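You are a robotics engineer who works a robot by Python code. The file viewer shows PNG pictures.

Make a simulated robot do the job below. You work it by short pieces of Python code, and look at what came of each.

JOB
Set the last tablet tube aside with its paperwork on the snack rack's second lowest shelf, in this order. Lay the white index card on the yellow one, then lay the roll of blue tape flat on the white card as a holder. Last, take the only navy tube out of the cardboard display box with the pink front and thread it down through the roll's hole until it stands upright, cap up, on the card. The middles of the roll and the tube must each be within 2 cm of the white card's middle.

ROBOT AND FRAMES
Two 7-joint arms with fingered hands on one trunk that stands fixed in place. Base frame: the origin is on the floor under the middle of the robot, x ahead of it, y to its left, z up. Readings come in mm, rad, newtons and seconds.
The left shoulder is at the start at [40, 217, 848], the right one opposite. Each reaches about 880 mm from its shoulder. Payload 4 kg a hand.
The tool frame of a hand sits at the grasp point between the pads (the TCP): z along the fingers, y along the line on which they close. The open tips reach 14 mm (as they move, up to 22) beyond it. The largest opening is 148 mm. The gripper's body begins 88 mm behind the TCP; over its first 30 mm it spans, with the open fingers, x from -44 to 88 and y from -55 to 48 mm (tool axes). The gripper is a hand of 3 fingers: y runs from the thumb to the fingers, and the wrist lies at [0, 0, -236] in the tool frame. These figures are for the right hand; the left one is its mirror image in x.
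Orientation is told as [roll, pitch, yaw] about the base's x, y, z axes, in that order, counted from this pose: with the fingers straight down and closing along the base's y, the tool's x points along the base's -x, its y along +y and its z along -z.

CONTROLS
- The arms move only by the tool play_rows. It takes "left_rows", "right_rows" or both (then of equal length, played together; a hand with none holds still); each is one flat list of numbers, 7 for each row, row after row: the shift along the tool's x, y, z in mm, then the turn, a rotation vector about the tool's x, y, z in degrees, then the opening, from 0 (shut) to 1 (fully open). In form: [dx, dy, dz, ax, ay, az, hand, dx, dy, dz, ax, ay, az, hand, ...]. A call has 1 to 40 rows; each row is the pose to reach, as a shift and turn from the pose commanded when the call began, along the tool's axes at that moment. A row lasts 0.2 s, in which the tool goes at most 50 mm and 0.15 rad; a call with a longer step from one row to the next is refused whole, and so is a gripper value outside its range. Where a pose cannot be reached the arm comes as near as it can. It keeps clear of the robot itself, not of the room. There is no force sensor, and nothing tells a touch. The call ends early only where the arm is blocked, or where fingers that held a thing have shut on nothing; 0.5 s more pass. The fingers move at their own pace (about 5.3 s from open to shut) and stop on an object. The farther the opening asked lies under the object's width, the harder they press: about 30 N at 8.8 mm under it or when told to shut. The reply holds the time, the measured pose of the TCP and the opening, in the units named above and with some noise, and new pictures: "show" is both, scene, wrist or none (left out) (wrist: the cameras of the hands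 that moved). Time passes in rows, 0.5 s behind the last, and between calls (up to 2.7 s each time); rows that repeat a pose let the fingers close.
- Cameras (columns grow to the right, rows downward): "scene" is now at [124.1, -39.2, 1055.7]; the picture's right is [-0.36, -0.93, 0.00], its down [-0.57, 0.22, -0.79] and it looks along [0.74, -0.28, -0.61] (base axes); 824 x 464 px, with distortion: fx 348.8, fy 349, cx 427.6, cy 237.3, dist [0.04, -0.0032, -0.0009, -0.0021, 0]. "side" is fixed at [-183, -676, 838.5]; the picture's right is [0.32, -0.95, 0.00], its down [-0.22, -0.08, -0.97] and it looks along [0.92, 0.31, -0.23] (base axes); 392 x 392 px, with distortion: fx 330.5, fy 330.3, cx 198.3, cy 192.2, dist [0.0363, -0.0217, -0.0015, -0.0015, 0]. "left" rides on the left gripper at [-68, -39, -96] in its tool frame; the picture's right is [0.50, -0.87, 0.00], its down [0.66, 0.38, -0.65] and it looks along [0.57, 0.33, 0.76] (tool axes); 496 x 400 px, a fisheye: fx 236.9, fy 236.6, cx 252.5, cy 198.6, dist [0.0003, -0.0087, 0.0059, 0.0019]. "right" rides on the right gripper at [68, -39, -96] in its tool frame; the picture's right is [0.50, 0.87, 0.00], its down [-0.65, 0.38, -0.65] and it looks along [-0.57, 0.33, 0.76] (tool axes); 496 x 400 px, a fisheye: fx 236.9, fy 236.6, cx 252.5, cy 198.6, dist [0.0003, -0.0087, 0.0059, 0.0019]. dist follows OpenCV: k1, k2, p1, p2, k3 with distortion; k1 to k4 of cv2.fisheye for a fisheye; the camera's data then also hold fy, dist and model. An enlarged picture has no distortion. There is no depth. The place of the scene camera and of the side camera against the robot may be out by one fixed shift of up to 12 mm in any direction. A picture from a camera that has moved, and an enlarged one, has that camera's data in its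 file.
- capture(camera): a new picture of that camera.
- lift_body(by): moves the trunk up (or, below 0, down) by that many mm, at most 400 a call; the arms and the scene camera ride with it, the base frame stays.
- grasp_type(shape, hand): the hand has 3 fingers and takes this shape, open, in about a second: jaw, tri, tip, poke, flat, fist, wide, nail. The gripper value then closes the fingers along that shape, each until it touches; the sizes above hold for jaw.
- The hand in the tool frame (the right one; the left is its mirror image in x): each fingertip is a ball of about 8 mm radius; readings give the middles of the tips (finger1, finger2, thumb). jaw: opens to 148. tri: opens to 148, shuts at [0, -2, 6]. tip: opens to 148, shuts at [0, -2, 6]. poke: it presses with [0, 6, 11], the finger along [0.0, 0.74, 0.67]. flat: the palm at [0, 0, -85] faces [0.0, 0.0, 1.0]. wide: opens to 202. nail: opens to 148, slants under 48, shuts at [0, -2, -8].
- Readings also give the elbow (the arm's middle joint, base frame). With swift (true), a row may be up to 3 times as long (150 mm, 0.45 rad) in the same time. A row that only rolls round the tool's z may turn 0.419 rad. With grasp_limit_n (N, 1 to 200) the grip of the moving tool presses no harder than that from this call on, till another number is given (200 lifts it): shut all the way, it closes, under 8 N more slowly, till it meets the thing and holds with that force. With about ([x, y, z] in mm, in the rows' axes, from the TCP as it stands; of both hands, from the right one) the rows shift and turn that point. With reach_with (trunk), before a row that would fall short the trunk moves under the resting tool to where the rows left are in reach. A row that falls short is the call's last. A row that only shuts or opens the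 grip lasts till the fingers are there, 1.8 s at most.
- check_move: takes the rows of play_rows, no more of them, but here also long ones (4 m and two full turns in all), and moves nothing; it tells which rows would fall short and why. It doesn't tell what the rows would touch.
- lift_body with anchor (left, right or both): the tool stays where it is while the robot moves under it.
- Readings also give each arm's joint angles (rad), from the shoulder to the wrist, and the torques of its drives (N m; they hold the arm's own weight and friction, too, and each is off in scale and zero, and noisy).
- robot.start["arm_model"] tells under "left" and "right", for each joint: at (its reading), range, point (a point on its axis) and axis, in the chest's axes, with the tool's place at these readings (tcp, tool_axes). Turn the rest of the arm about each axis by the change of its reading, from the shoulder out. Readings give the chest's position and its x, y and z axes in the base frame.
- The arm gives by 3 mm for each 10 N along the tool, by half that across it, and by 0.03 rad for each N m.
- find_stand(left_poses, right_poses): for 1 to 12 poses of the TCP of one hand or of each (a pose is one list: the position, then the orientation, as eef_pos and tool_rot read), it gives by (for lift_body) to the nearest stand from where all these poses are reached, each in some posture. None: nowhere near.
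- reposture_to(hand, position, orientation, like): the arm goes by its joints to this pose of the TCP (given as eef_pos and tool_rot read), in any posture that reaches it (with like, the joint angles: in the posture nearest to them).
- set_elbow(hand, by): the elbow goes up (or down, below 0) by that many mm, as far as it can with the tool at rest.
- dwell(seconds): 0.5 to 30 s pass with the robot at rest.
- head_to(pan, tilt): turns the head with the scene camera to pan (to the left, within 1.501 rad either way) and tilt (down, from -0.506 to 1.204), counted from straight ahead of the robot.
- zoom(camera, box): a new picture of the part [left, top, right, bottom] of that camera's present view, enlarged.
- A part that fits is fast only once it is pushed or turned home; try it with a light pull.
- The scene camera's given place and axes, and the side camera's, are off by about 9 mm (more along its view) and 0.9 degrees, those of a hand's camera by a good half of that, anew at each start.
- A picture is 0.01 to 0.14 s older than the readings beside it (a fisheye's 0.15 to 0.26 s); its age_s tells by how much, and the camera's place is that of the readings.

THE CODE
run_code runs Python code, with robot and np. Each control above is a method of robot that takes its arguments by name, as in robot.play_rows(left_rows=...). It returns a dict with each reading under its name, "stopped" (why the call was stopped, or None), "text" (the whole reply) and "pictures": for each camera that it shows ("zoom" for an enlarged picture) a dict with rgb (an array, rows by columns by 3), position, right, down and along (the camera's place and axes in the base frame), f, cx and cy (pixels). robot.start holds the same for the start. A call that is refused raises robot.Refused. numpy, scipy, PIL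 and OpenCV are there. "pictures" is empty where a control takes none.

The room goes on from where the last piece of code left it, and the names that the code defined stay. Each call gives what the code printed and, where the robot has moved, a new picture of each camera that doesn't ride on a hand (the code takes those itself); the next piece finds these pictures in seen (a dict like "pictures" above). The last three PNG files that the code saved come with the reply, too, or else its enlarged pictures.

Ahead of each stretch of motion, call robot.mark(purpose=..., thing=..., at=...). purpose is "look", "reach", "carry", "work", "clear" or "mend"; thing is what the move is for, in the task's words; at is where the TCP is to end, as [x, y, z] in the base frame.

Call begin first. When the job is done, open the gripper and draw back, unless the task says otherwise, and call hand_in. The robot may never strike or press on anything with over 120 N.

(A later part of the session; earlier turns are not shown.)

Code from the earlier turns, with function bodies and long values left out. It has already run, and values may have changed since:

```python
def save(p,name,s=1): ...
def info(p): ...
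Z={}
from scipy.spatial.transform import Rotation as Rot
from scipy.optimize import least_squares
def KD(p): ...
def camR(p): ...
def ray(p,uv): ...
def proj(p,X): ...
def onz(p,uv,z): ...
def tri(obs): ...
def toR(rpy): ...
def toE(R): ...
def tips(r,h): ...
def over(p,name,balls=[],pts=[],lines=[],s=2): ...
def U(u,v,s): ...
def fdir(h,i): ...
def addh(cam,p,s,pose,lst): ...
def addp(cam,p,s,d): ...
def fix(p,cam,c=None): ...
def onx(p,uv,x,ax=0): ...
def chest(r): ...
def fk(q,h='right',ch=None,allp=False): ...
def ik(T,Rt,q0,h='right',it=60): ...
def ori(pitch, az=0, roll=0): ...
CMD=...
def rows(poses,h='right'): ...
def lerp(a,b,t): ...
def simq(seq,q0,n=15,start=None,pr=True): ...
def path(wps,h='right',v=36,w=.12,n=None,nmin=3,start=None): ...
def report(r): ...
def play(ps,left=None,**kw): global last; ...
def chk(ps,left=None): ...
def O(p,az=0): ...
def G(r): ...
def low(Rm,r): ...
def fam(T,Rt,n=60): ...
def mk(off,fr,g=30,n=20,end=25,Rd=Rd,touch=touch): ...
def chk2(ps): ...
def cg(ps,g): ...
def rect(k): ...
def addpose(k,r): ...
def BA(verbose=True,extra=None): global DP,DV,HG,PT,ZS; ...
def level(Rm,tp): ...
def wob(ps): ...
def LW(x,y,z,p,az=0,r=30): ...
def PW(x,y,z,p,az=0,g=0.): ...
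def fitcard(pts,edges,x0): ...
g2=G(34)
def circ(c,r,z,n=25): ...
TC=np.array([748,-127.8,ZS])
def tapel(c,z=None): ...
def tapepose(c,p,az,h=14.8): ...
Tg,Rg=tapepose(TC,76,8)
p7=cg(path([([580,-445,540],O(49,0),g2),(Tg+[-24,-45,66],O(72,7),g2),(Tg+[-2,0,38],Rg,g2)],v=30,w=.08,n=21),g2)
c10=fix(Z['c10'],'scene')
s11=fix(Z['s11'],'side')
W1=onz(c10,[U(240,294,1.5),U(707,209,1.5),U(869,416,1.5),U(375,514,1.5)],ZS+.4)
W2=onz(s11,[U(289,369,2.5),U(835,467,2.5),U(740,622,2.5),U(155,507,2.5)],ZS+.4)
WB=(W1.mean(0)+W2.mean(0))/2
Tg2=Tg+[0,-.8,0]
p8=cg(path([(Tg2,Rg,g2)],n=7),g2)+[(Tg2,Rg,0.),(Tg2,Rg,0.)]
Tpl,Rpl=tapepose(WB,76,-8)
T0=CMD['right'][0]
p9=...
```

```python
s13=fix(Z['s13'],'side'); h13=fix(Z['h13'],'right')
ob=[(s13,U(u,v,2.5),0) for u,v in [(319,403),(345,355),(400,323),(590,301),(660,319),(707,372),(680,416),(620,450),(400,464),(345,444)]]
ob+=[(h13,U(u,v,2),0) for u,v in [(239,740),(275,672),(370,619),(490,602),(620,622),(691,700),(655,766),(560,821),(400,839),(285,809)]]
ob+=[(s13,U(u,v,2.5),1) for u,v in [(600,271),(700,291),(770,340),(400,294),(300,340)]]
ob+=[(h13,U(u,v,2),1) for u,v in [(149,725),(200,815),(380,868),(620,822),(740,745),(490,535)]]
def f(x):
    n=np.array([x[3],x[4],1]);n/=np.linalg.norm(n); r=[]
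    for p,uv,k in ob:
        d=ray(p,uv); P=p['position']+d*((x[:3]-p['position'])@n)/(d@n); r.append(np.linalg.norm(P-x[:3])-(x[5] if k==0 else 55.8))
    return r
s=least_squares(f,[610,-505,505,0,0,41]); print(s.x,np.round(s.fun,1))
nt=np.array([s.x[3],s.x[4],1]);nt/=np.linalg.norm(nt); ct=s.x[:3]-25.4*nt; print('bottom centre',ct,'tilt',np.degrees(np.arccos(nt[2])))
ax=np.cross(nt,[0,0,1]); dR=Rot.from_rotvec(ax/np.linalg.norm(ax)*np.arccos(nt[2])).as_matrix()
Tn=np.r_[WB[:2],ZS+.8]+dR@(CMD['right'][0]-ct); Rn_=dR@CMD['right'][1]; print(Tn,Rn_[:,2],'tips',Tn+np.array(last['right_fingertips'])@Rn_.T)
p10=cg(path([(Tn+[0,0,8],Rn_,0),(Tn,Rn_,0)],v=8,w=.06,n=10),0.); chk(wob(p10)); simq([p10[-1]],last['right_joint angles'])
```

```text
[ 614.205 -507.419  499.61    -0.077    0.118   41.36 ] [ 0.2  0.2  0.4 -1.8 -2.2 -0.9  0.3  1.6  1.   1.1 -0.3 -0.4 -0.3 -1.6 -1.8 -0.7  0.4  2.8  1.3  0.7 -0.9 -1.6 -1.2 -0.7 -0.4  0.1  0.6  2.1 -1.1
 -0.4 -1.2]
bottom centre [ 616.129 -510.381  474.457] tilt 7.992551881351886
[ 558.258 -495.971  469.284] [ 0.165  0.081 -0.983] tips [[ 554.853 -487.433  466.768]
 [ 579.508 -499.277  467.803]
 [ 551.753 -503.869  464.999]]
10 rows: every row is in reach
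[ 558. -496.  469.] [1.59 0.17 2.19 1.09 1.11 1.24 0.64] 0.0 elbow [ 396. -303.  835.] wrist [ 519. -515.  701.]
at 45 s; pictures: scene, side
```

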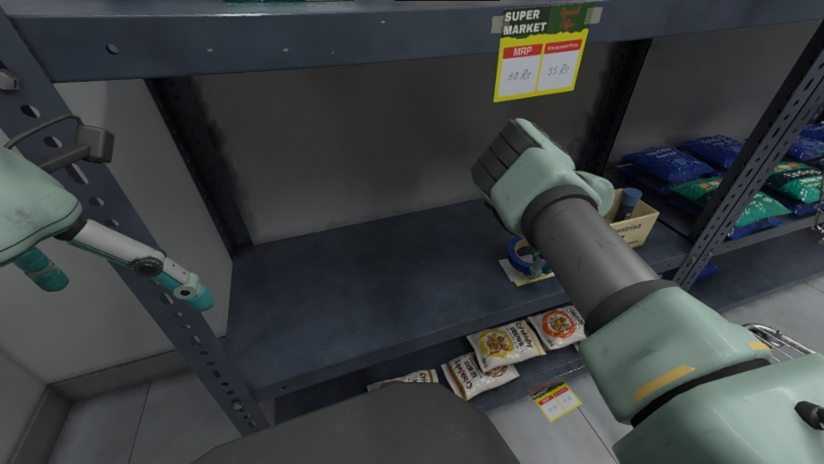

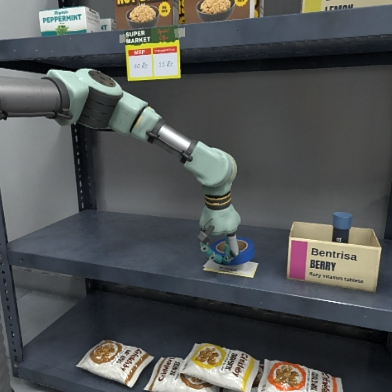

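```python
robot.mark(purpose='carry',thing='roll of blue tape',at=[float(v) for v in Tn])
r=play(p10,show='wrist'); V13=r['pictures']
Z['s14']=robot.zoom(camera='side',box=[190,215,270,295])['pictures']['zoom']
Z['c14']=robot.zoom(camera='scene',box=[480,228,590,294])['pictures']['zoom']
over(fix(V13['right'],'right'),'a.png',lines=tapel(WB,ZS+.6),s=2); over(fix(Z['s14'],'side'),'b.png',lines=tapel(WB,ZS+.6),s=2.5); over(fix(Z['c14'],'scene'),'c.png',lines=tapel(WB,ZS+.6),s=1.5);
```

```text
t 47.5 stopped None pos [ 558.1 -497.3  469.8] err [-0.2 -1.3  0.5] rot err deg [0.12 0.3  0.03] w 18.7
 tips [[8.2, 4.1, 2.6], [-18.4, 10.2, 4.7], [0.4, -10.8, 2.5]] -> [[554.7, -488.8, 467.3], [579.3, -500.6, 468.2], [551.6, -505.2, 465.5]]
 q [1.595, 0.168, 2.19, 1.11, 1.11, 1.241, 0.618] tau [29.34, -2.71, -4.51, -1.51, 0.51, 0.05, -0.33] elbow [395.8, -299.0, 841.0] chest [3.3, -0.5, 846.0]
at 47 s; pictures: scene, side, a.png, b.png, c.png
```

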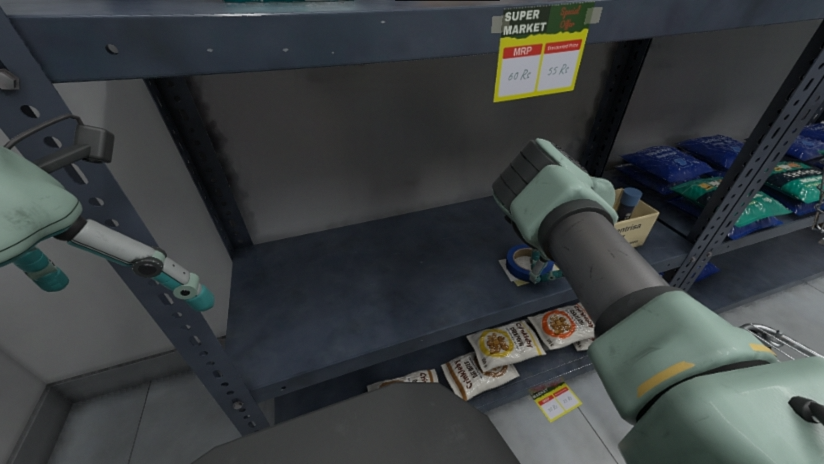

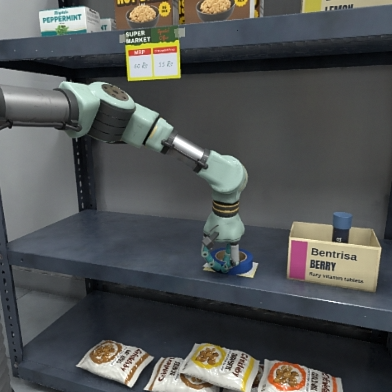

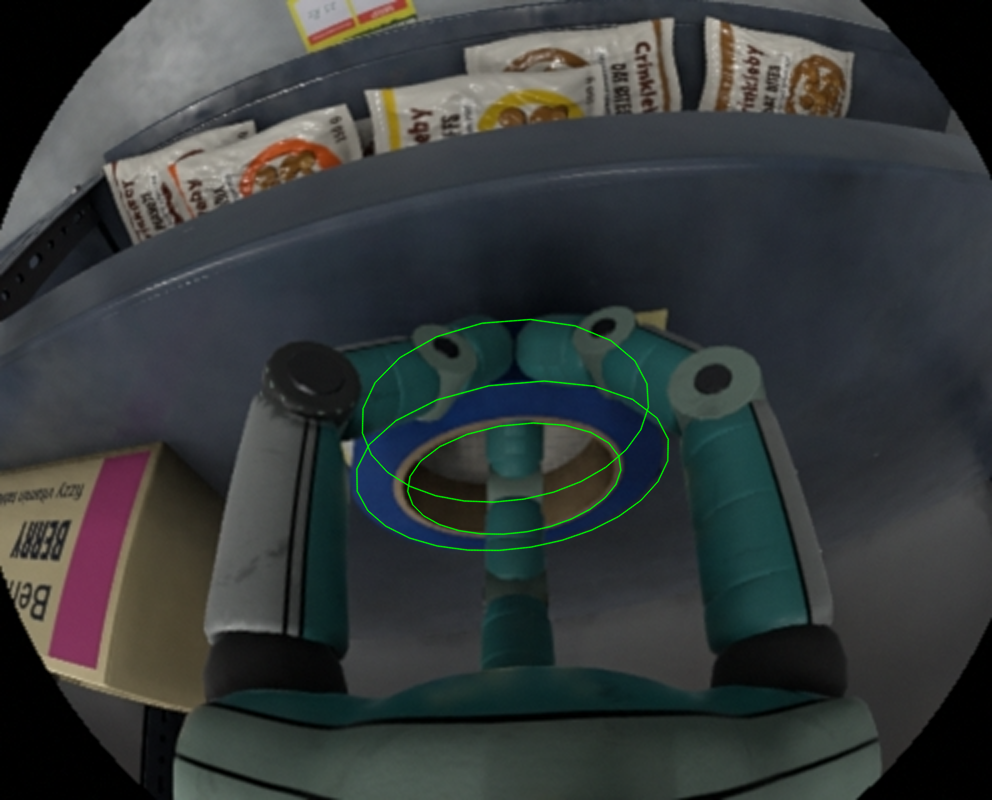

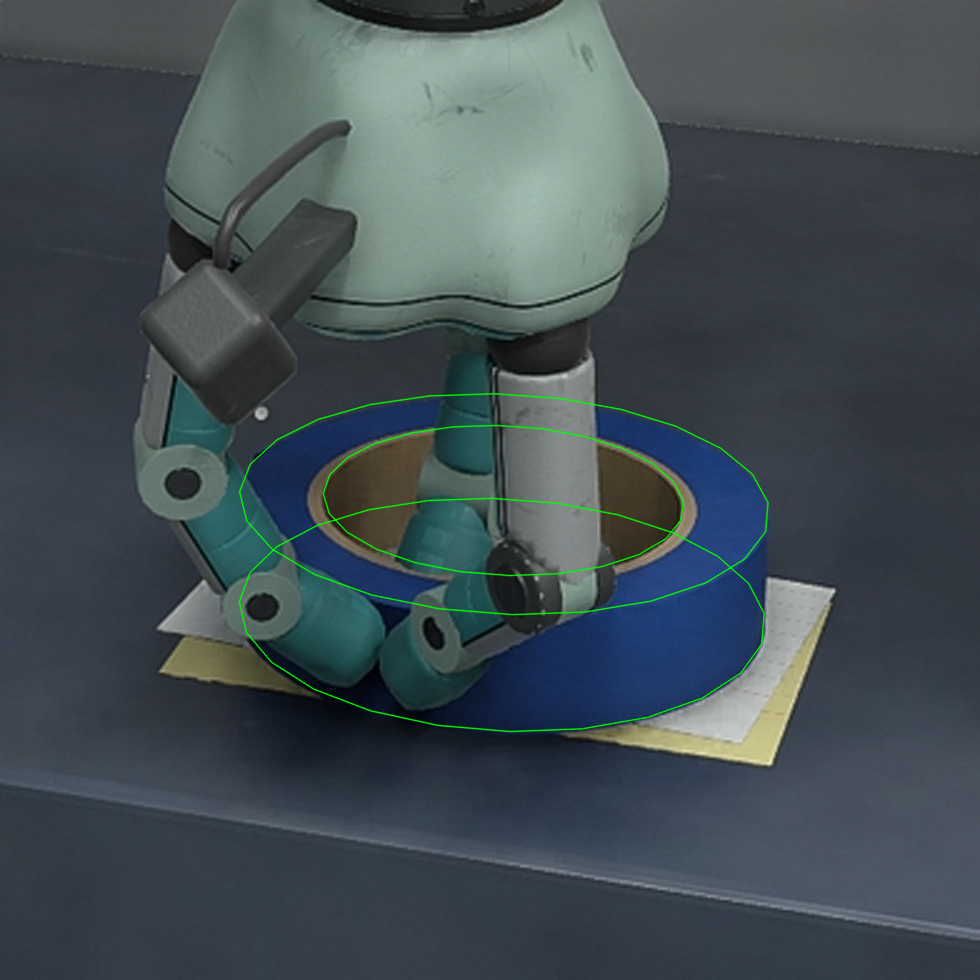

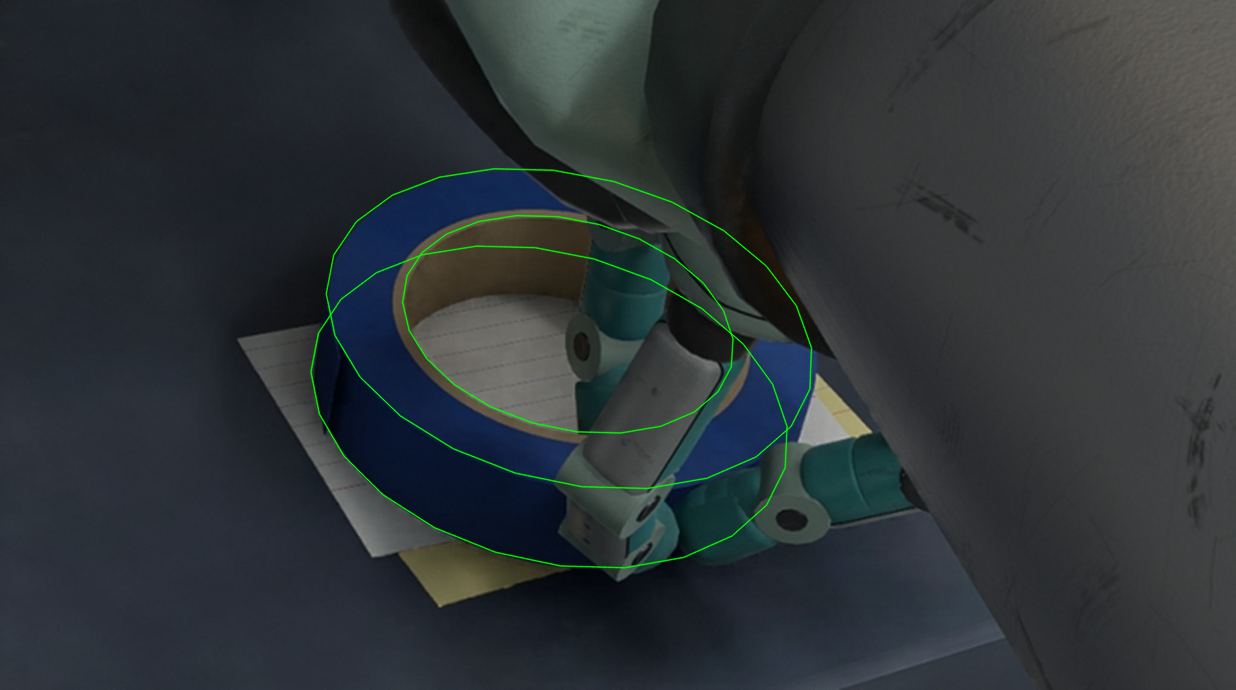

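```python
TU=PT['cap'].copy(); g3=G(42)
def tubepose(c,p,az,zl=574.):
    Rm=O(p,az); u=np.array([np.cos(np.radians(az)),np.sin(np.radians(az)),0]); a=np.radians(90-p)
    return np.r_[c[:2],zl+14.7*np.sin(a)]+(14.7*np.cos(a)-2)*u-6*Rm[:,2],Rm,u
T0,Rr,_=CMD['right']
for p,az in ((49,-43),(47,-43),(45,-43)):
    Tt,Rt,u=tubepose(TU,p,az)
    pa=[(T0+[1.5,0,0],Rr,g2),(T0+[1,0,45],Rr,g2)]
    pb=cg(path([([548,-570,590],O(66,-20),g3),(Tt-62*u+[0,0,58],O(p+1,az+3),g3),(Tt-14*u+[0,0,30],Rt,g3),(Tt,Rt,g3)],v=26,w=.08,start=pa[-1]),g3)
    print(p,az,Tt); chk(wob(pa+pb)); chk(pa+pb); simq([pb[-1]],simq(pa+pb,last['right_joint angles'],n=1,pr=False),n=1)
```

```text
49 -43 [ 614.664 -764.463  588.172]
22 rows: every row is in reach
22 rows: every row is in reach
[ 615. -764.  588.] [1.45 0.61 1.84 0.35 1.41 0.84 1.55] 0.0 elbow [ 320. -450.  806.] wrist [ 502. -659.  766.]
47 -43 [ 614.299 -764.122  588.413]
22 rows: every row is in reach
22 rows: every row is in reach
[ 614. -764.  588.] [1.48 0.55 1.9  0.51 1.49 0.78 1.41] 0.0 elbow [ 335. -432.  810.] wrist [ 497. -654.  761.]
45 -43 [ 613.928 -763.776  588.637]
22 rows: every row is in reach
22 rows: every row is in reach
[ 614. -764.  589.] [1.5  0.51 1.94 0.6  1.57 0.72 1.3 ] 0.0 elbow [ 343. -421.  814.] wrist [ 492. -650.  755.]
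at 47 s; pictures: scene, side
```

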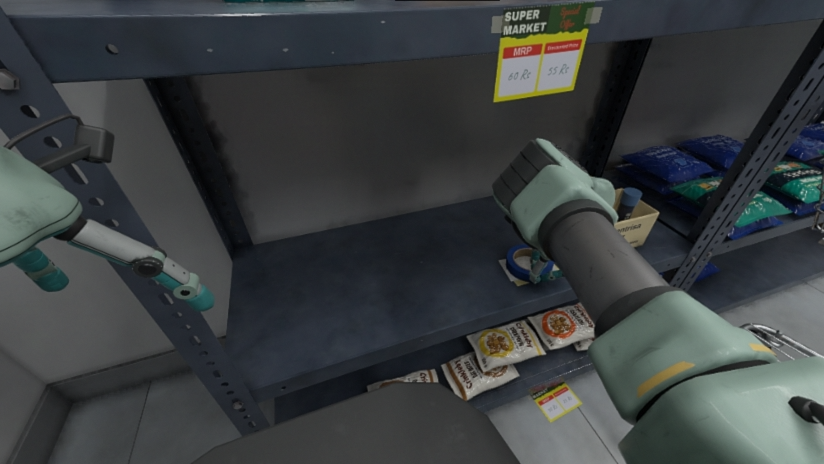

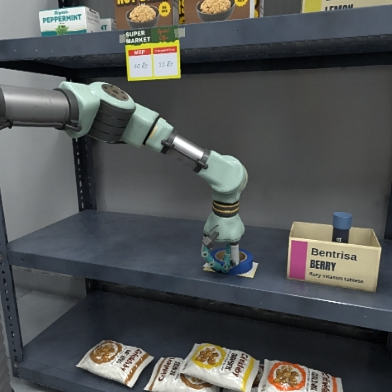

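```python
Tt,Rt,u=tubepose(TU,47,-43)
pa=[(T0,Rr,G(30))]+[(T0+[1,0,z],Rr,g3) for z in (3,11,24,38)]
robot.mark(purpose='clear',thing='roll of blue tape',at=[float(v) for v in pa[-1][0]])
r=play(pa)
if not r['stopped'] and r['right_grip_width']>50:
    pb=cg(path([([550,-560,592],O(66,-20),g3),(Tt-70*u+[0,0,58],O(49,-39),g3),(Tt-20*u+[0,0,36],Rt,g3)],v=26,w=.08,n=19),g3)
    robot.mark(purpose='reach',thing='navy tube',at=[float(v) for v in Tt])
    r=play(pb,show='wrist'); V14=r['pictures']
    Z['s15']=robot.zoom(camera='side',box=[190,215,270,295])['pictures']['zoom']
    Z['s16']=robot.zoom(camera='side',box=[282,155,392,265])['pictures']['zoom']
    def tubel(c,z0=None):
        z=c[2]; return [circ(c,19.25,z),circ(c,19.25,z-28),circ(c,17.5,z-56)]
    B=[(x,8) for x in tips(last,'right')]
    over(fix(V14['right'],'right'),'a.png',B,lines=tubel(TU),s=2); over(fix(Z['s16'],'side'),'b.png',B,lines=tubel(TU),s=2.5); over(fix(Z['s15'],'side'),'c.png',lines=tapel(WB,ZS+.6)+[list(W2)+[W2[0]]],s=2.5)
```

```text
t 49.8 stopped None pos [ 559.3 -497.3  507.7] err [ 0.  -1.3  0.4] rot err deg [ 0.03  0.01 -0.02] w 67.4
 tips [[36.6, 21.0, 6.0], [-36.6, 21.1, 5.5], [0.3, -41.3, 6.3]] -> [[544.8, -457.6, 502.5], [601.4, -503.6, 508.7], [534.8, -528.5, 494.6]]
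 q [1.679, 0.157, 2.185, 1.161, 1.042, 1.262, 0.614] tau [28.8, -3.28, -4.44, -2.67, 0.27, 0.14, -0.36] elbow [398.7, -296.6, 871.8] chest [3.9, 0.3, 848.0]
t 54.6 stopped None pos [ 600.6 -749.   625.3] err [0.9 1.5 0.9] rot err deg [0.09 0.12 0.14] w 67.4
 tips [[36.6, 21.0, 6.0], [-36.6, 21.1, 5.5], [0.3, -41.3, 6.3]] -> [[617.0, -714.5, 606.5], [626.0, -772.6, 650.0], [568.3, -767.6, 606.5]]
 q [1.646, 0.429, 1.941, 0.848, 1.546, 0.808, 1.117] tau [26.41, -3.41, -4.34, -1.59, 0.51, -0.18, -0.36] elbow [356.6, -394.5, 860.2] chest [3.8, -0.2, 847.6]
at 55 s; pictures: scene, side, a.png, b.png, c.png
```

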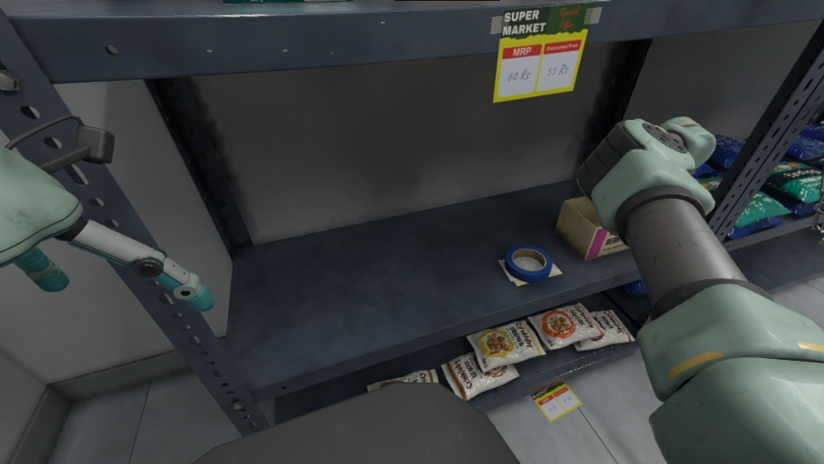

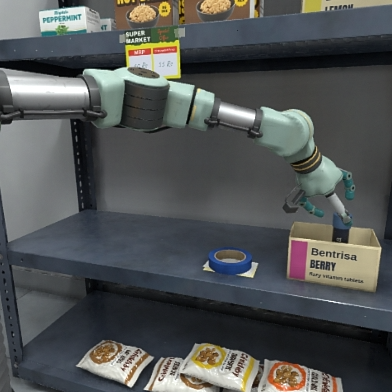

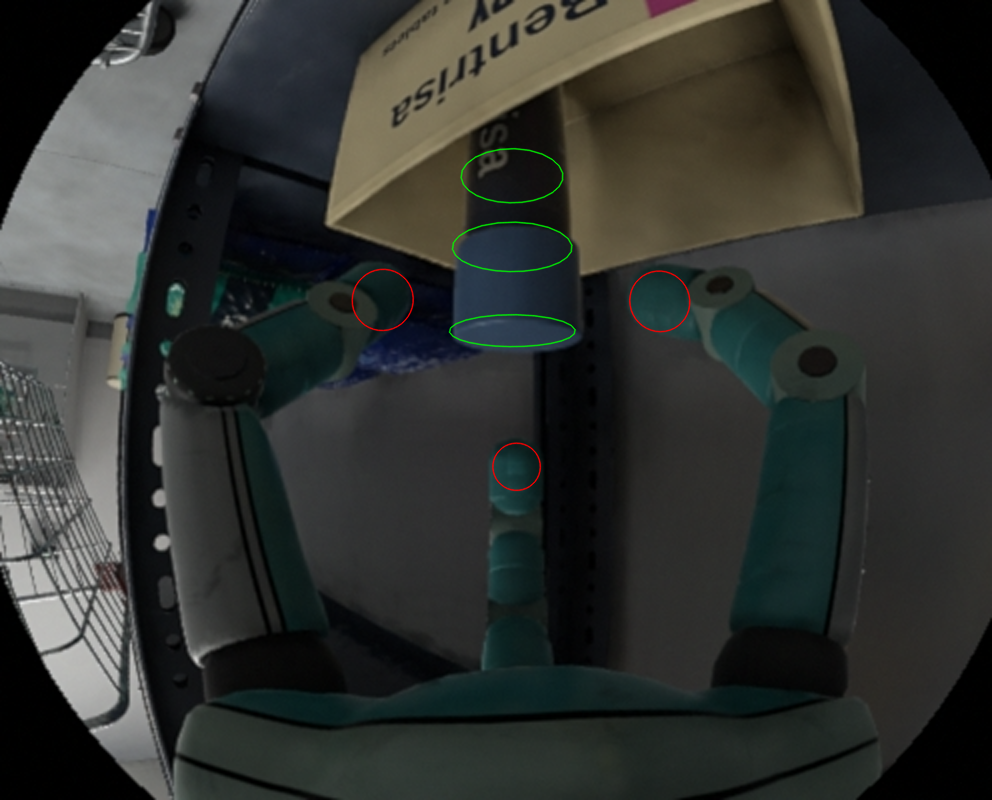

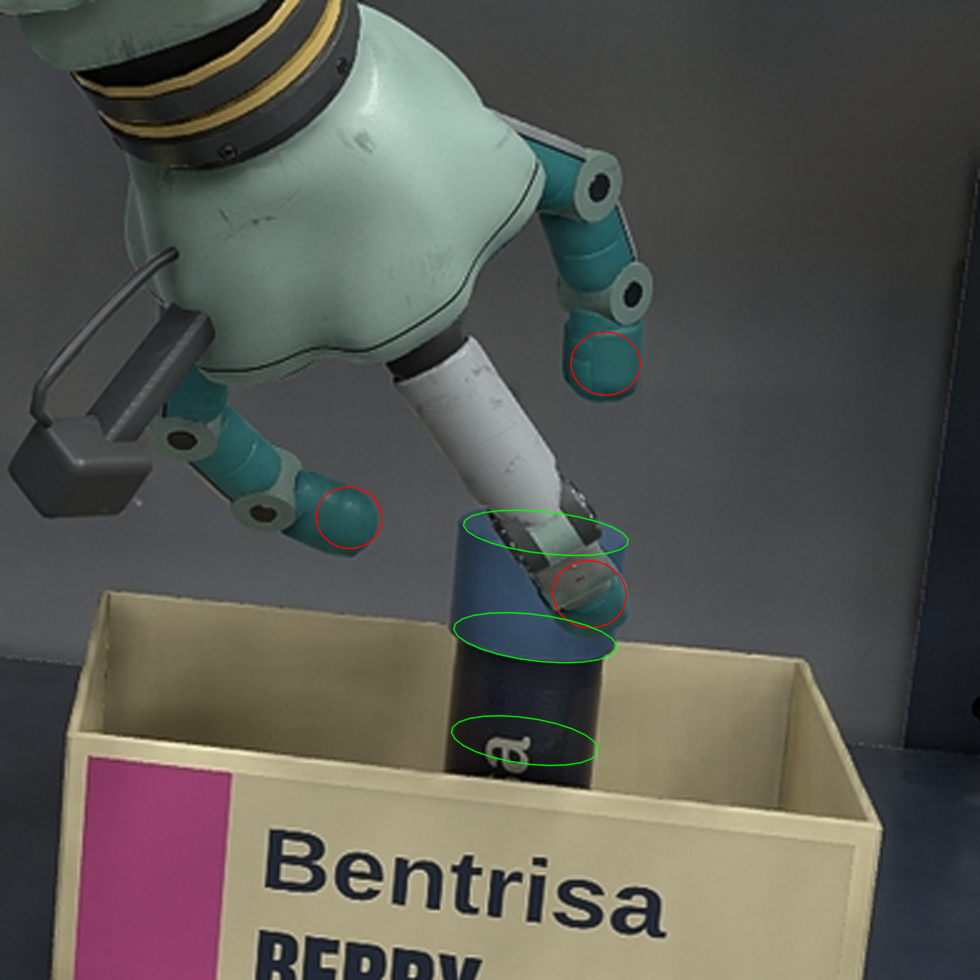

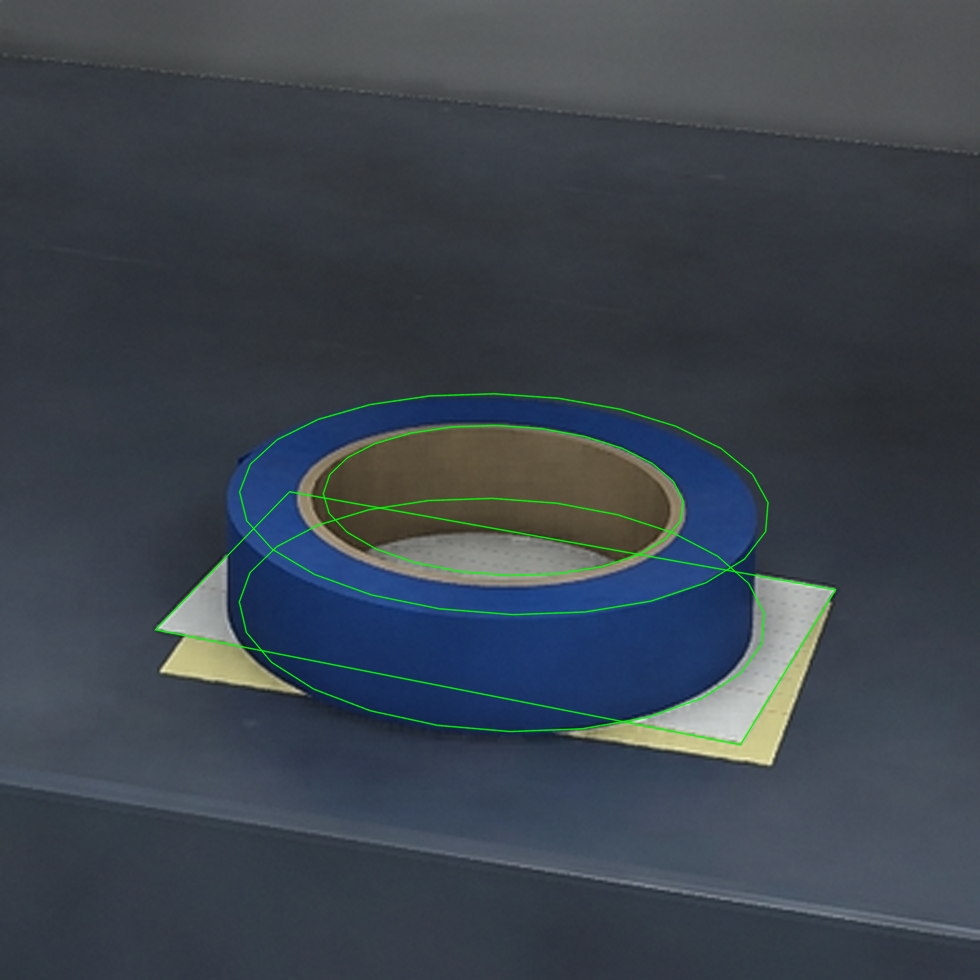

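```python
TU=np.array([610.7,-759.8,608.8]); CMD['right'][0]=CMD['right'][0]+[.8,1.3,.5]
Tt,Rt,u=tubepose(TU,47,-43); g4=G(24.3)
pc=cg(path([(Tt,Rt,g3)],n=8),g3)+[(Tt,Rt,g4),(Tt,Rt,g4)]
if chk(wob(pc)) and chk(pc):
    r=play(pc,show='wrist',grasp_limit_n=15); V15=r['pictures']
    Z['s17']=robot.zoom(camera='side',box=[282,155,392,265])['pictures']['zoom']
    B=[(x,8) for x in tips(last,'right')]
    over(fix(V15['right'],'right'),'a.png',B,lines=tubel(TU),s=2); over(fix(Z['s17'],'side'),'b.png',B,lines=tubel(TU),s=2.5)
```

```text
10 rows: every row is in reach
10 rows: every row is in reach
t 59.1 stopped None pos [ 613.9 -765.3  589.3] err [-0.2 -2.3  0.9] rot err deg [0.24 0.28 0.09] w 37.6
 tips [[21.9, 12.3, 5.4], [-13.6, 8.4, 2.9], [0.3, -24.7, 5.1]] -> [[624.4, -745.6, 576.6], [624.3, -774.3, 598.0], [595.2, -776.9, 577.0]]
 q [1.499, 0.536, 1.913, 0.559, 1.504, 0.778, 1.356] tau [27.09, -1.65, -3.68, -1.29, 0.61, -0.4, -0.4] elbow [337.3, -426.5, 817.2] chest [4.4, -0.3, 846.9]
at 59 s; pictures: scene, side, a.png, b.png
```

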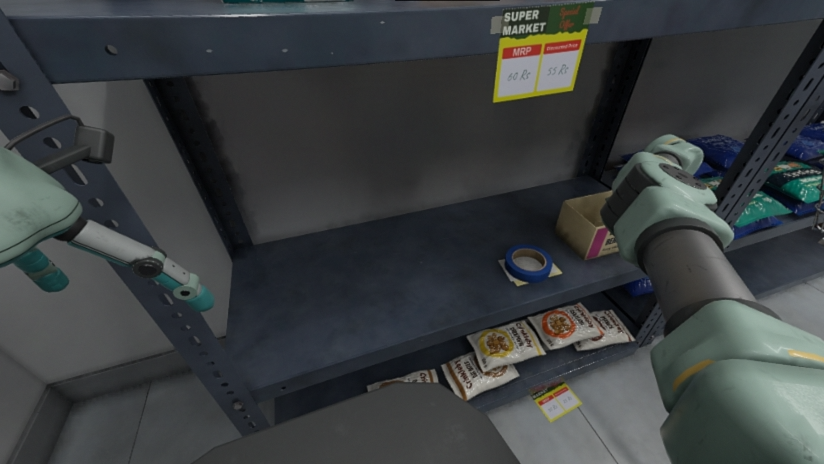

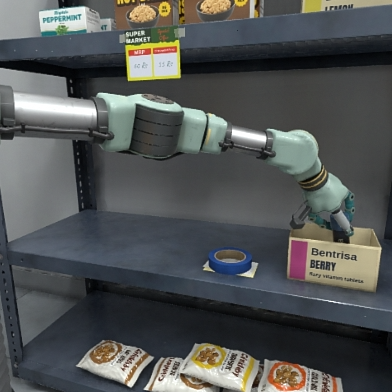

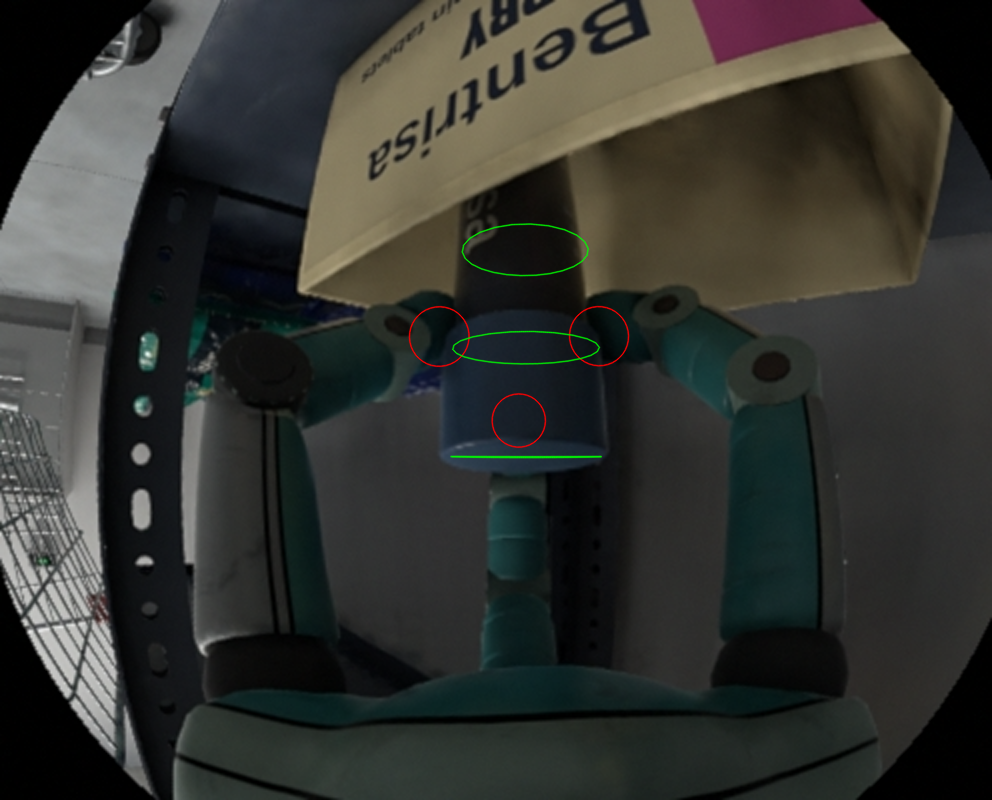

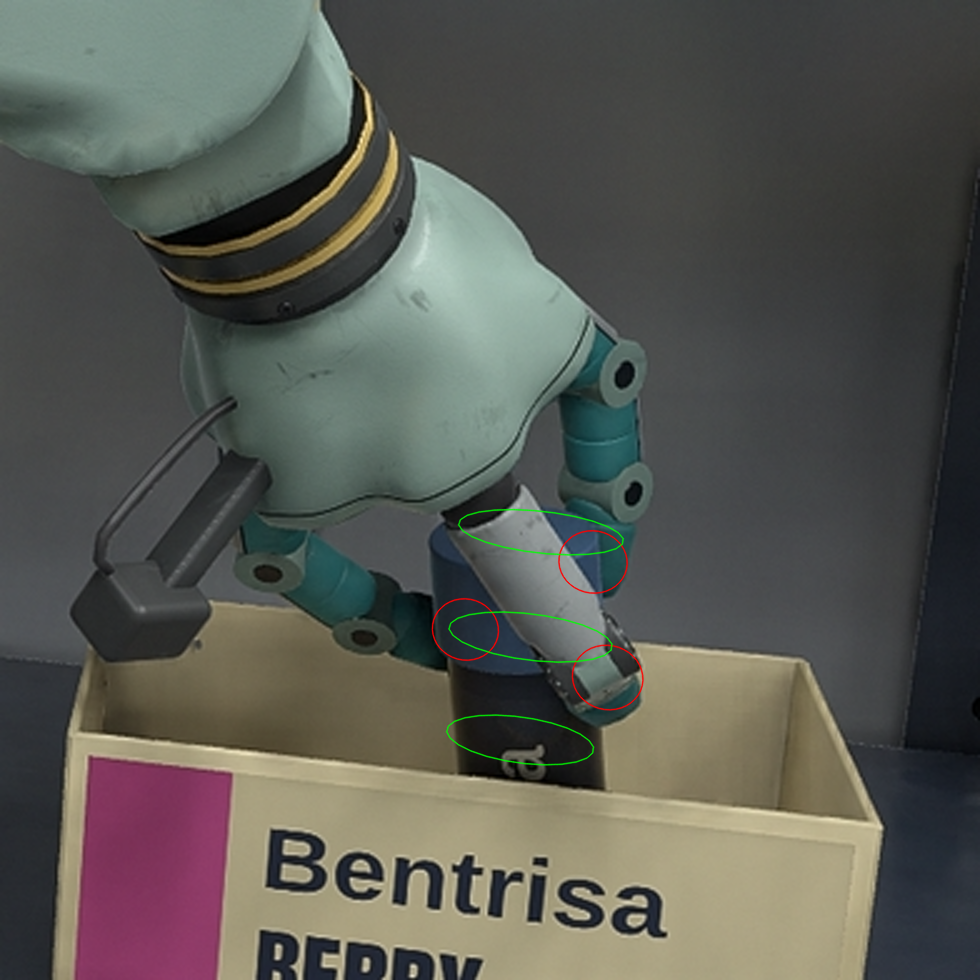

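```python
Z['s18']=robot.zoom(camera='side',box=[308,190,372,254])['pictures']['zoom']
Z['h18']=robot.zoom(camera='right',box=[175,70,355,250])['pictures']['zoom']
def bright(p,gm=.6): q=dict(p); q['rgb']=(255*(p['rgb']/255.)**gm).astype(np.uint8); return q
save(bright(Z['h18']),'a.png',2); save(bright(Z['s18'],.75),'b.png',2.5)
```

```text
at 59 s; pictures: a.png, b.png
```

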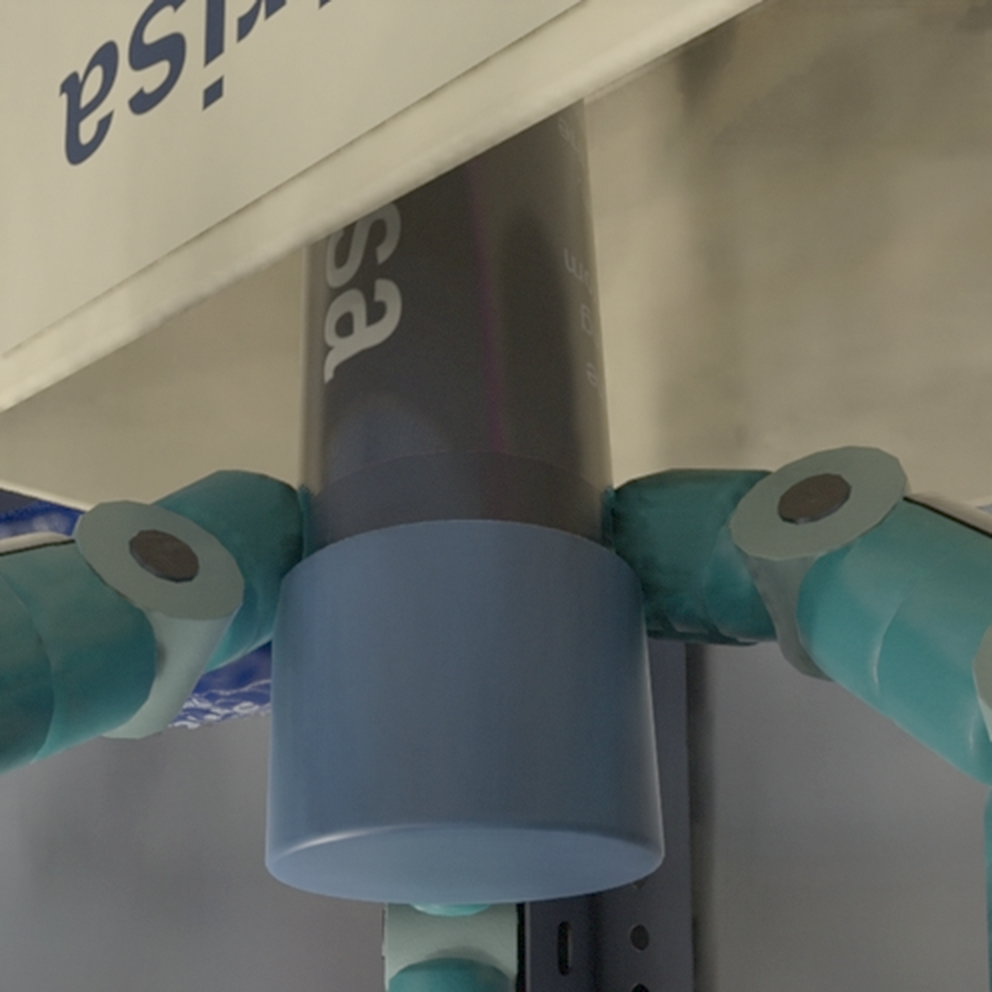

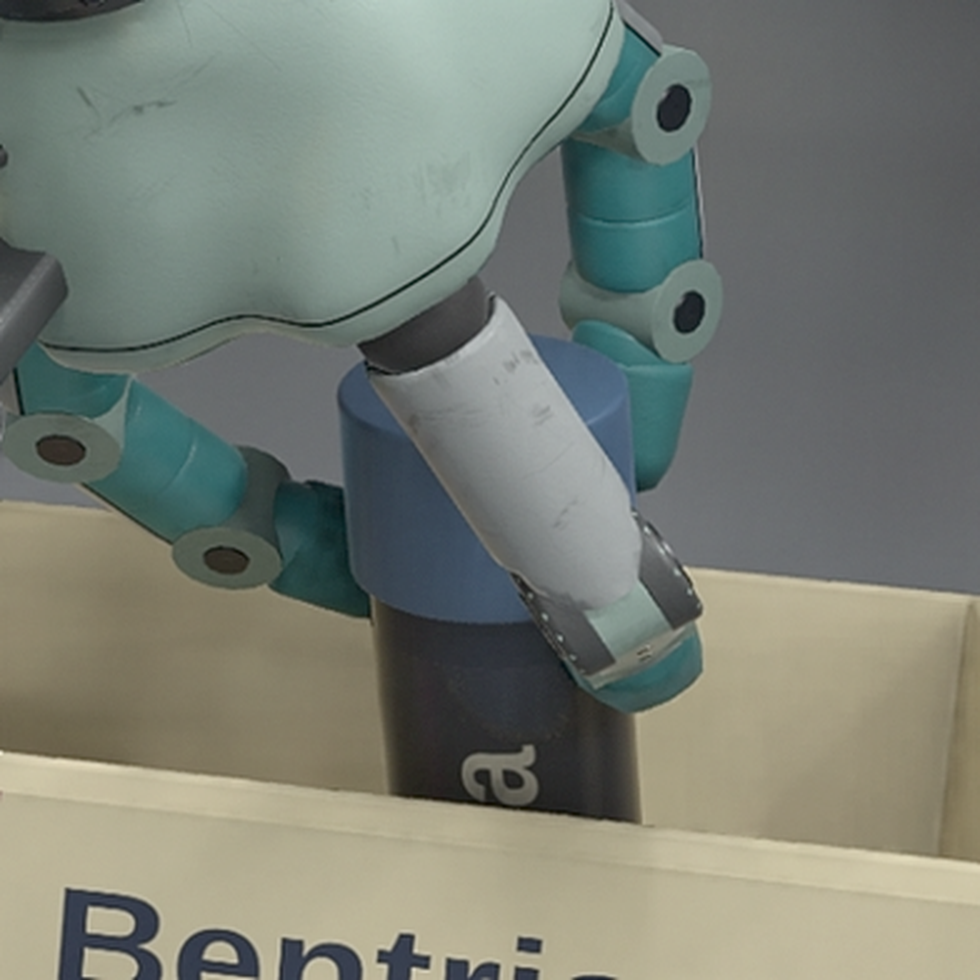

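```python
s18=fix(Z['s18'],'side'); h18=fix(Z['h18'],'right')
def fittube(sil,rim,x0):
    # sil: (pic,uv,k) k=0 body,1 cap ; rim: (pic,uv,depth below top,k)
    def f(x):
        n=np.array([x[3],x[4],1]);n/=np.linalg.norm(n); r=[]
        for p,uv,k in sil:
            m=np.cross(ray(p,uv),n); r.append(abs(m@(x[:3]-p['position']))/np.linalg.norm(m)-x[5+k])
        for p,uv,dz,k in rim:
            c=x[:3]-dz*n; a=np.cross(n,[1,0,0]);a/=np.linalg.norm(a);b=np.cross(n,a); t=np.linspace(0,2*np.pi,1500)
            P=c+x[5+k]*(np.outer(np.cos(t),a)+np.outer(np.sin(t),b)); r.append(np.linalg.norm(np.cross(P-p['position'],ray(p,uv)),axis=1).min())
        return r+[x[5]-17.5,x[6]-19.5]
    s=least_squares(f,list(x0)+[17.5,19.5],diff_step=1e-4); n=np.array([s.x[3],s.x[4],1]);n/=np.linalg.norm(n)
    print('top',s.x[:3],'n',n,'tilt',np.degrees(np.arccos(n[2])),'R',s.x[5:],np.round(s.fun,1)); return s.x[:3],n
sil=[(h18,U(a,b,2),k) for a,b,k in [(303,255,0),(300,470,0),(584,110,0),(613,470,0),(274,620,1),(265,850,1),(645,610,1),(664,845,1)]]+[(s18,U(a,b,2.5),k) for a,b,k in [(338,410,1),(350,565,1),(629,390,1),(636,490,1),(371,625,0),(388,790,0),(637,720,0),(644,820,0)]]
rim=[(h18,U(465,903,2),0,1),(h18,U(465,825,2),0,1),(s18,U(540,335,2.5),0,1),(s18,U(400,434,2.5),0,1),(h18,U(465,520,2),28,1),(s18,U(490,623,2.5),28,1)]
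top,n=fittube(sil,rim,[605,-754,607,-.15,.15]); print('bottom',top-159.5*n)
for t in tips(last,'right'):
    d=t-top; a=d@n; rad=d-a*n; uu=u-(u@n)*n; uu/=np.linalg.norm(uu); print(round(a,1),np.linalg.norm(rad).round(1),(rad@uu).round(1))
```

```text
top [ 602.368 -752.851  609.126] n [-0.145  0.158  0.977] tilt 12.396931807834136 R [17.611 19.689] [ 0.  -0.3  0.1  0.1 -0.   0.1  0.1 -0.1  0.1  0.3 -0.1 -0.   0.1 -0.3  0.2  0.2  0.1  0.5  0.3  0.4  0.1  0.5  0.1  0.2]
bottom [ 625.541 -778.061  453.345]
-33.8 21.3 4.0
-17.5 27.6 27.5
-34.1 22.3 3.9
at 59 s; pictures: none, as the robot has not moved
```

```python
Z['s19']=robot.zoom(camera='side',box=[200,10,392,202])['pictures']['zoom']; s19=fix(Z['s19'],'side')
Wp=np.array(last['right_eef_pos'])-236*toR(last['right_tool_rot'])[:,2]; print(Wp)
over(bright(s19,.8),'a.png',[(Wp,40),(Wp,60),(Wp,80)],lines=[[[510.5,-400,960],[510.5,-900,960]],[[510.5,-400,1007],[510.5,-900,1007]]],s=2.5);
Z['c19']=robot.zoom(camera='scene',box=[560,90,780,215])['pictures']['zoom']
over(fix(Z['c19'],'scene'),'b.png',[(Wp,40),(Wp,60),(Wp,80)],s=1.5);
Z['c20']=robot.zoom(camera='scene',box=[480,228,590,294])['pictures']['zoom']
RC=WB+[-1,2.8,0]
over(fix(Z['c20'],'scene'),'c.png',lines=tapel(RC,ZS+.6)+[list(W2)+[W2[0]]],s=1.5);
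```

```text
[ 496.869 -656.437  762.933]
at 59 s; pictures: a.png, b.png, c.png
```

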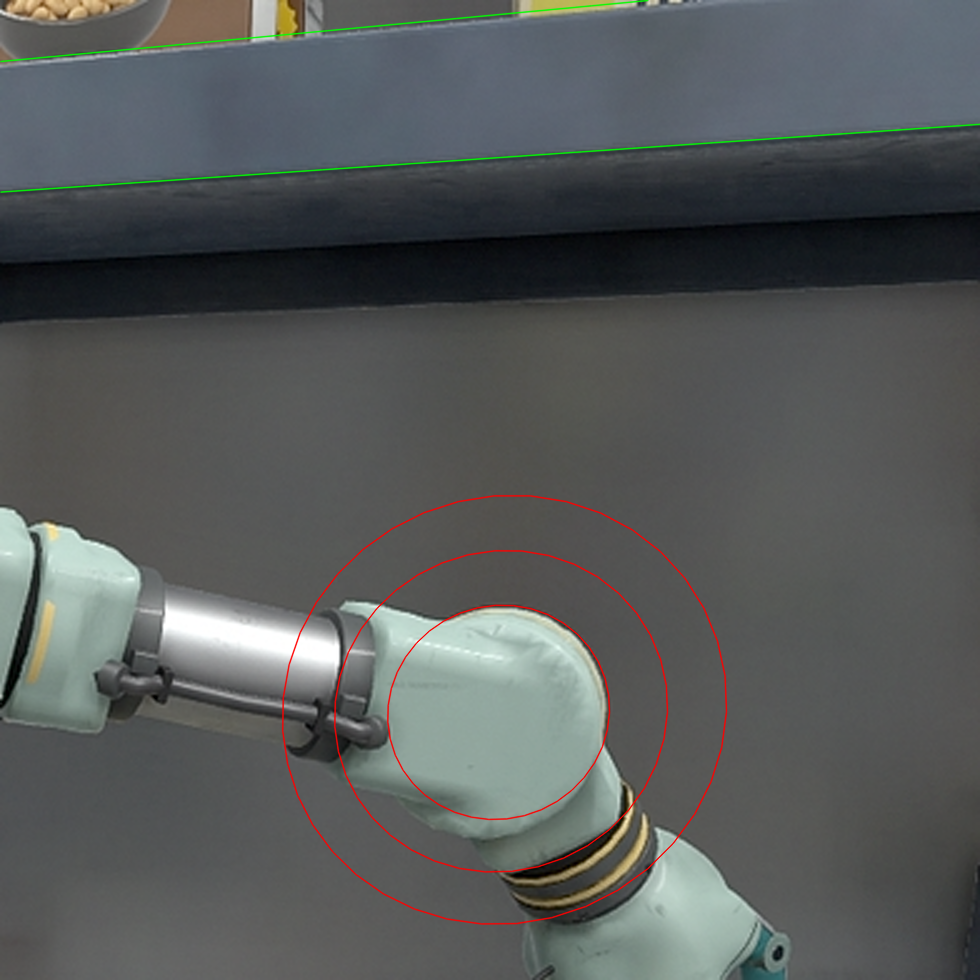

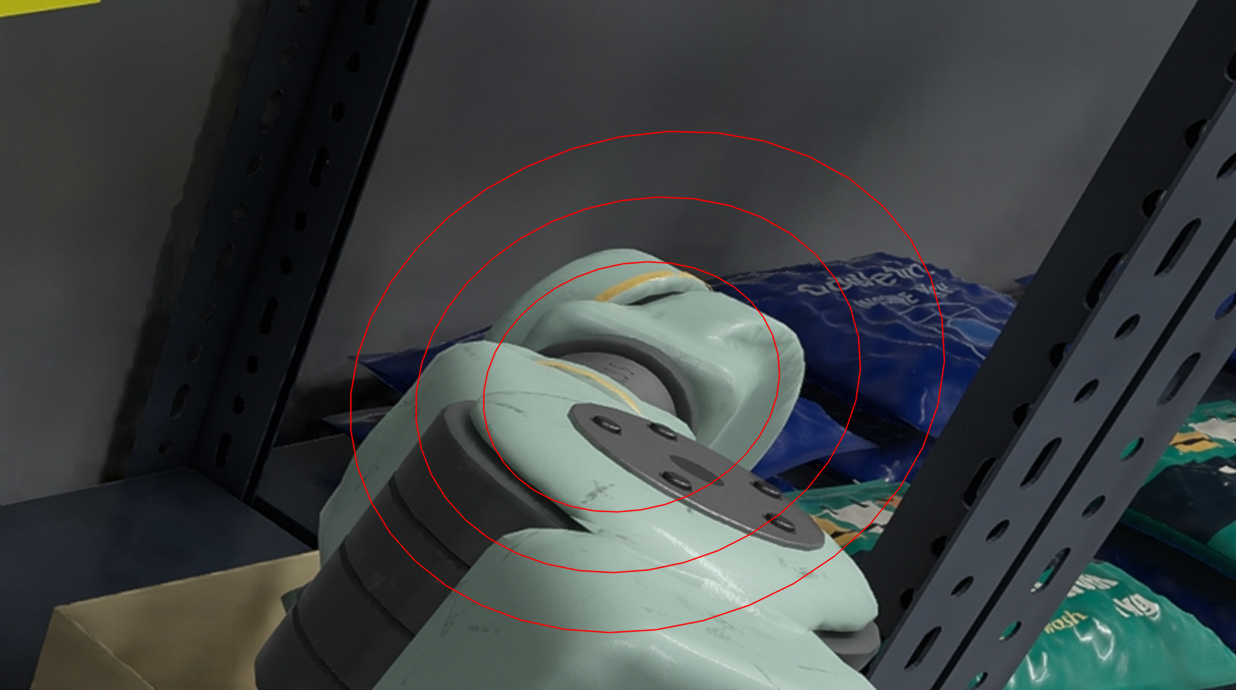

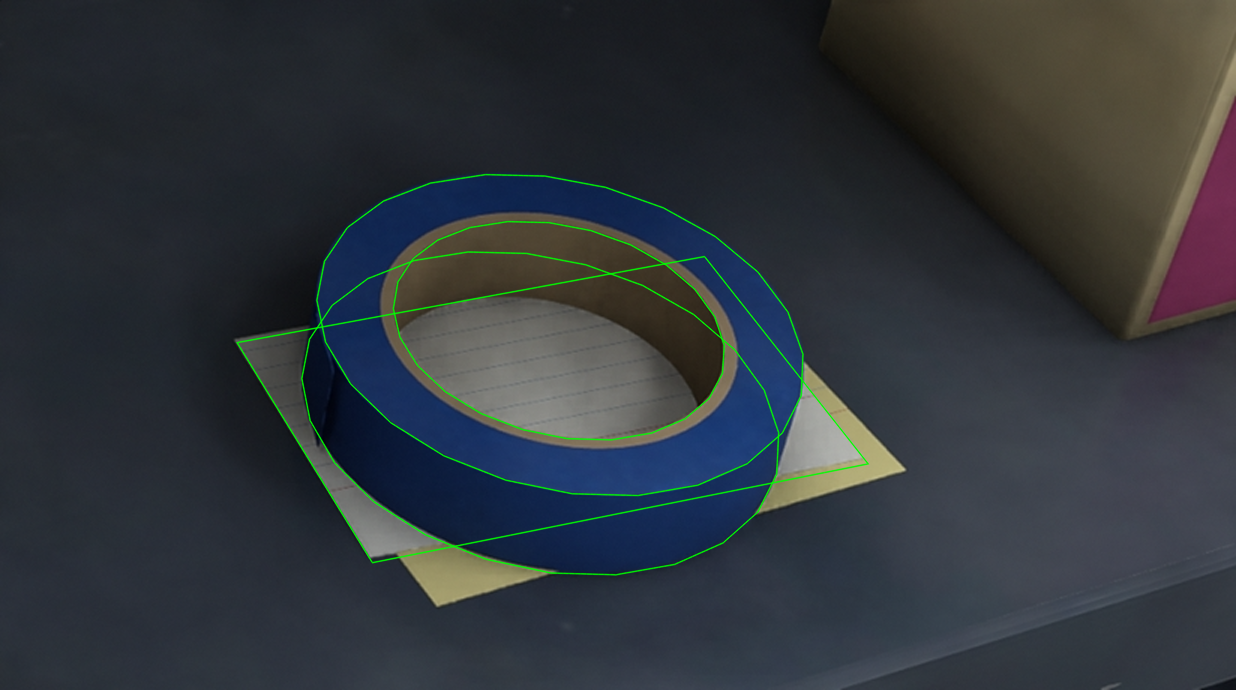

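```python
CMD['right'][0]=CMD['right'][0]+[-.1,-1.1,.4]
Tn0=np.array(last['right_eef_pos']); Rm0=CMD['right'][1]
topL=Rm0.T@(top-Tn0); nL=Rm0.T@n
T0=CMD['right'][0]
pd=cg(path([(T0+[0,2,70],Rt,g4),(T0+[-2,14,122],Rt,g4)],n=11),g4)
if chk(wob(pd)) and chk(pd):
    robot.mark(purpose='carry',thing='navy tube',at=[618.,-508.,585.])
    r=play(pd,show='wrist'); V16=r['pictures']
    Z['s21']=robot.zoom(camera='side',box=[272,130,392,250])['pictures']['zoom']
    def tubeL(top,n):
        a=np.cross(n,[1,0,0]);a/=np.linalg.norm(a);b=np.cross(n,a); t=np.linspace(0,2*np.pi,25)
        return [top-dz*n+rr*(np.outer(np.cos(t),a)+np.outer(np.sin(t),b)) for dz,rr in ((0,19.7),(28,19.7),(159.5,17.6))]
    def held(): Rm=toR(last['right_tool_rot']); return np.array(last['right_eef_pos'])+Rm@topL,Rm@nL
    over(bright(fix(V16['right'],'right'),.75),'a.png',lines=tubeL(*held()),s=2); over(fix(Z['s21'],'side'),'b.png',lines=tubeL(*held()),s=2.5)
```

```text
11 rows: every row is in reach
11 rows: every row is in reach
t 61.9 stopped None pos [ 611.2 -749.6  710.3] err [-0.8  0.5 -0.5] rot err deg [0.12 0.31 0.12] w 36.5
 tips [[22.7, 12.3, 4.5], [-15.3, 8.0, 4.3], [0.3, -24.7, 5.1]] -> [[621.1, -728.8, 697.8], [622.1, -760.7, 718.8], [592.5, -761.2, 698.0]]
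 q [1.754, 0.428, 1.782, 0.775, 1.382, 0.965, 1.248] tau [28.35, -4.25, -4.31, -2.09, 0.75, -0.39, -0.36] elbow [357.2, -394.2, 899.7] chest [4.5, -0.3, 846.8]
at 62 s; pictures: scene, side, a.png, b.png
```

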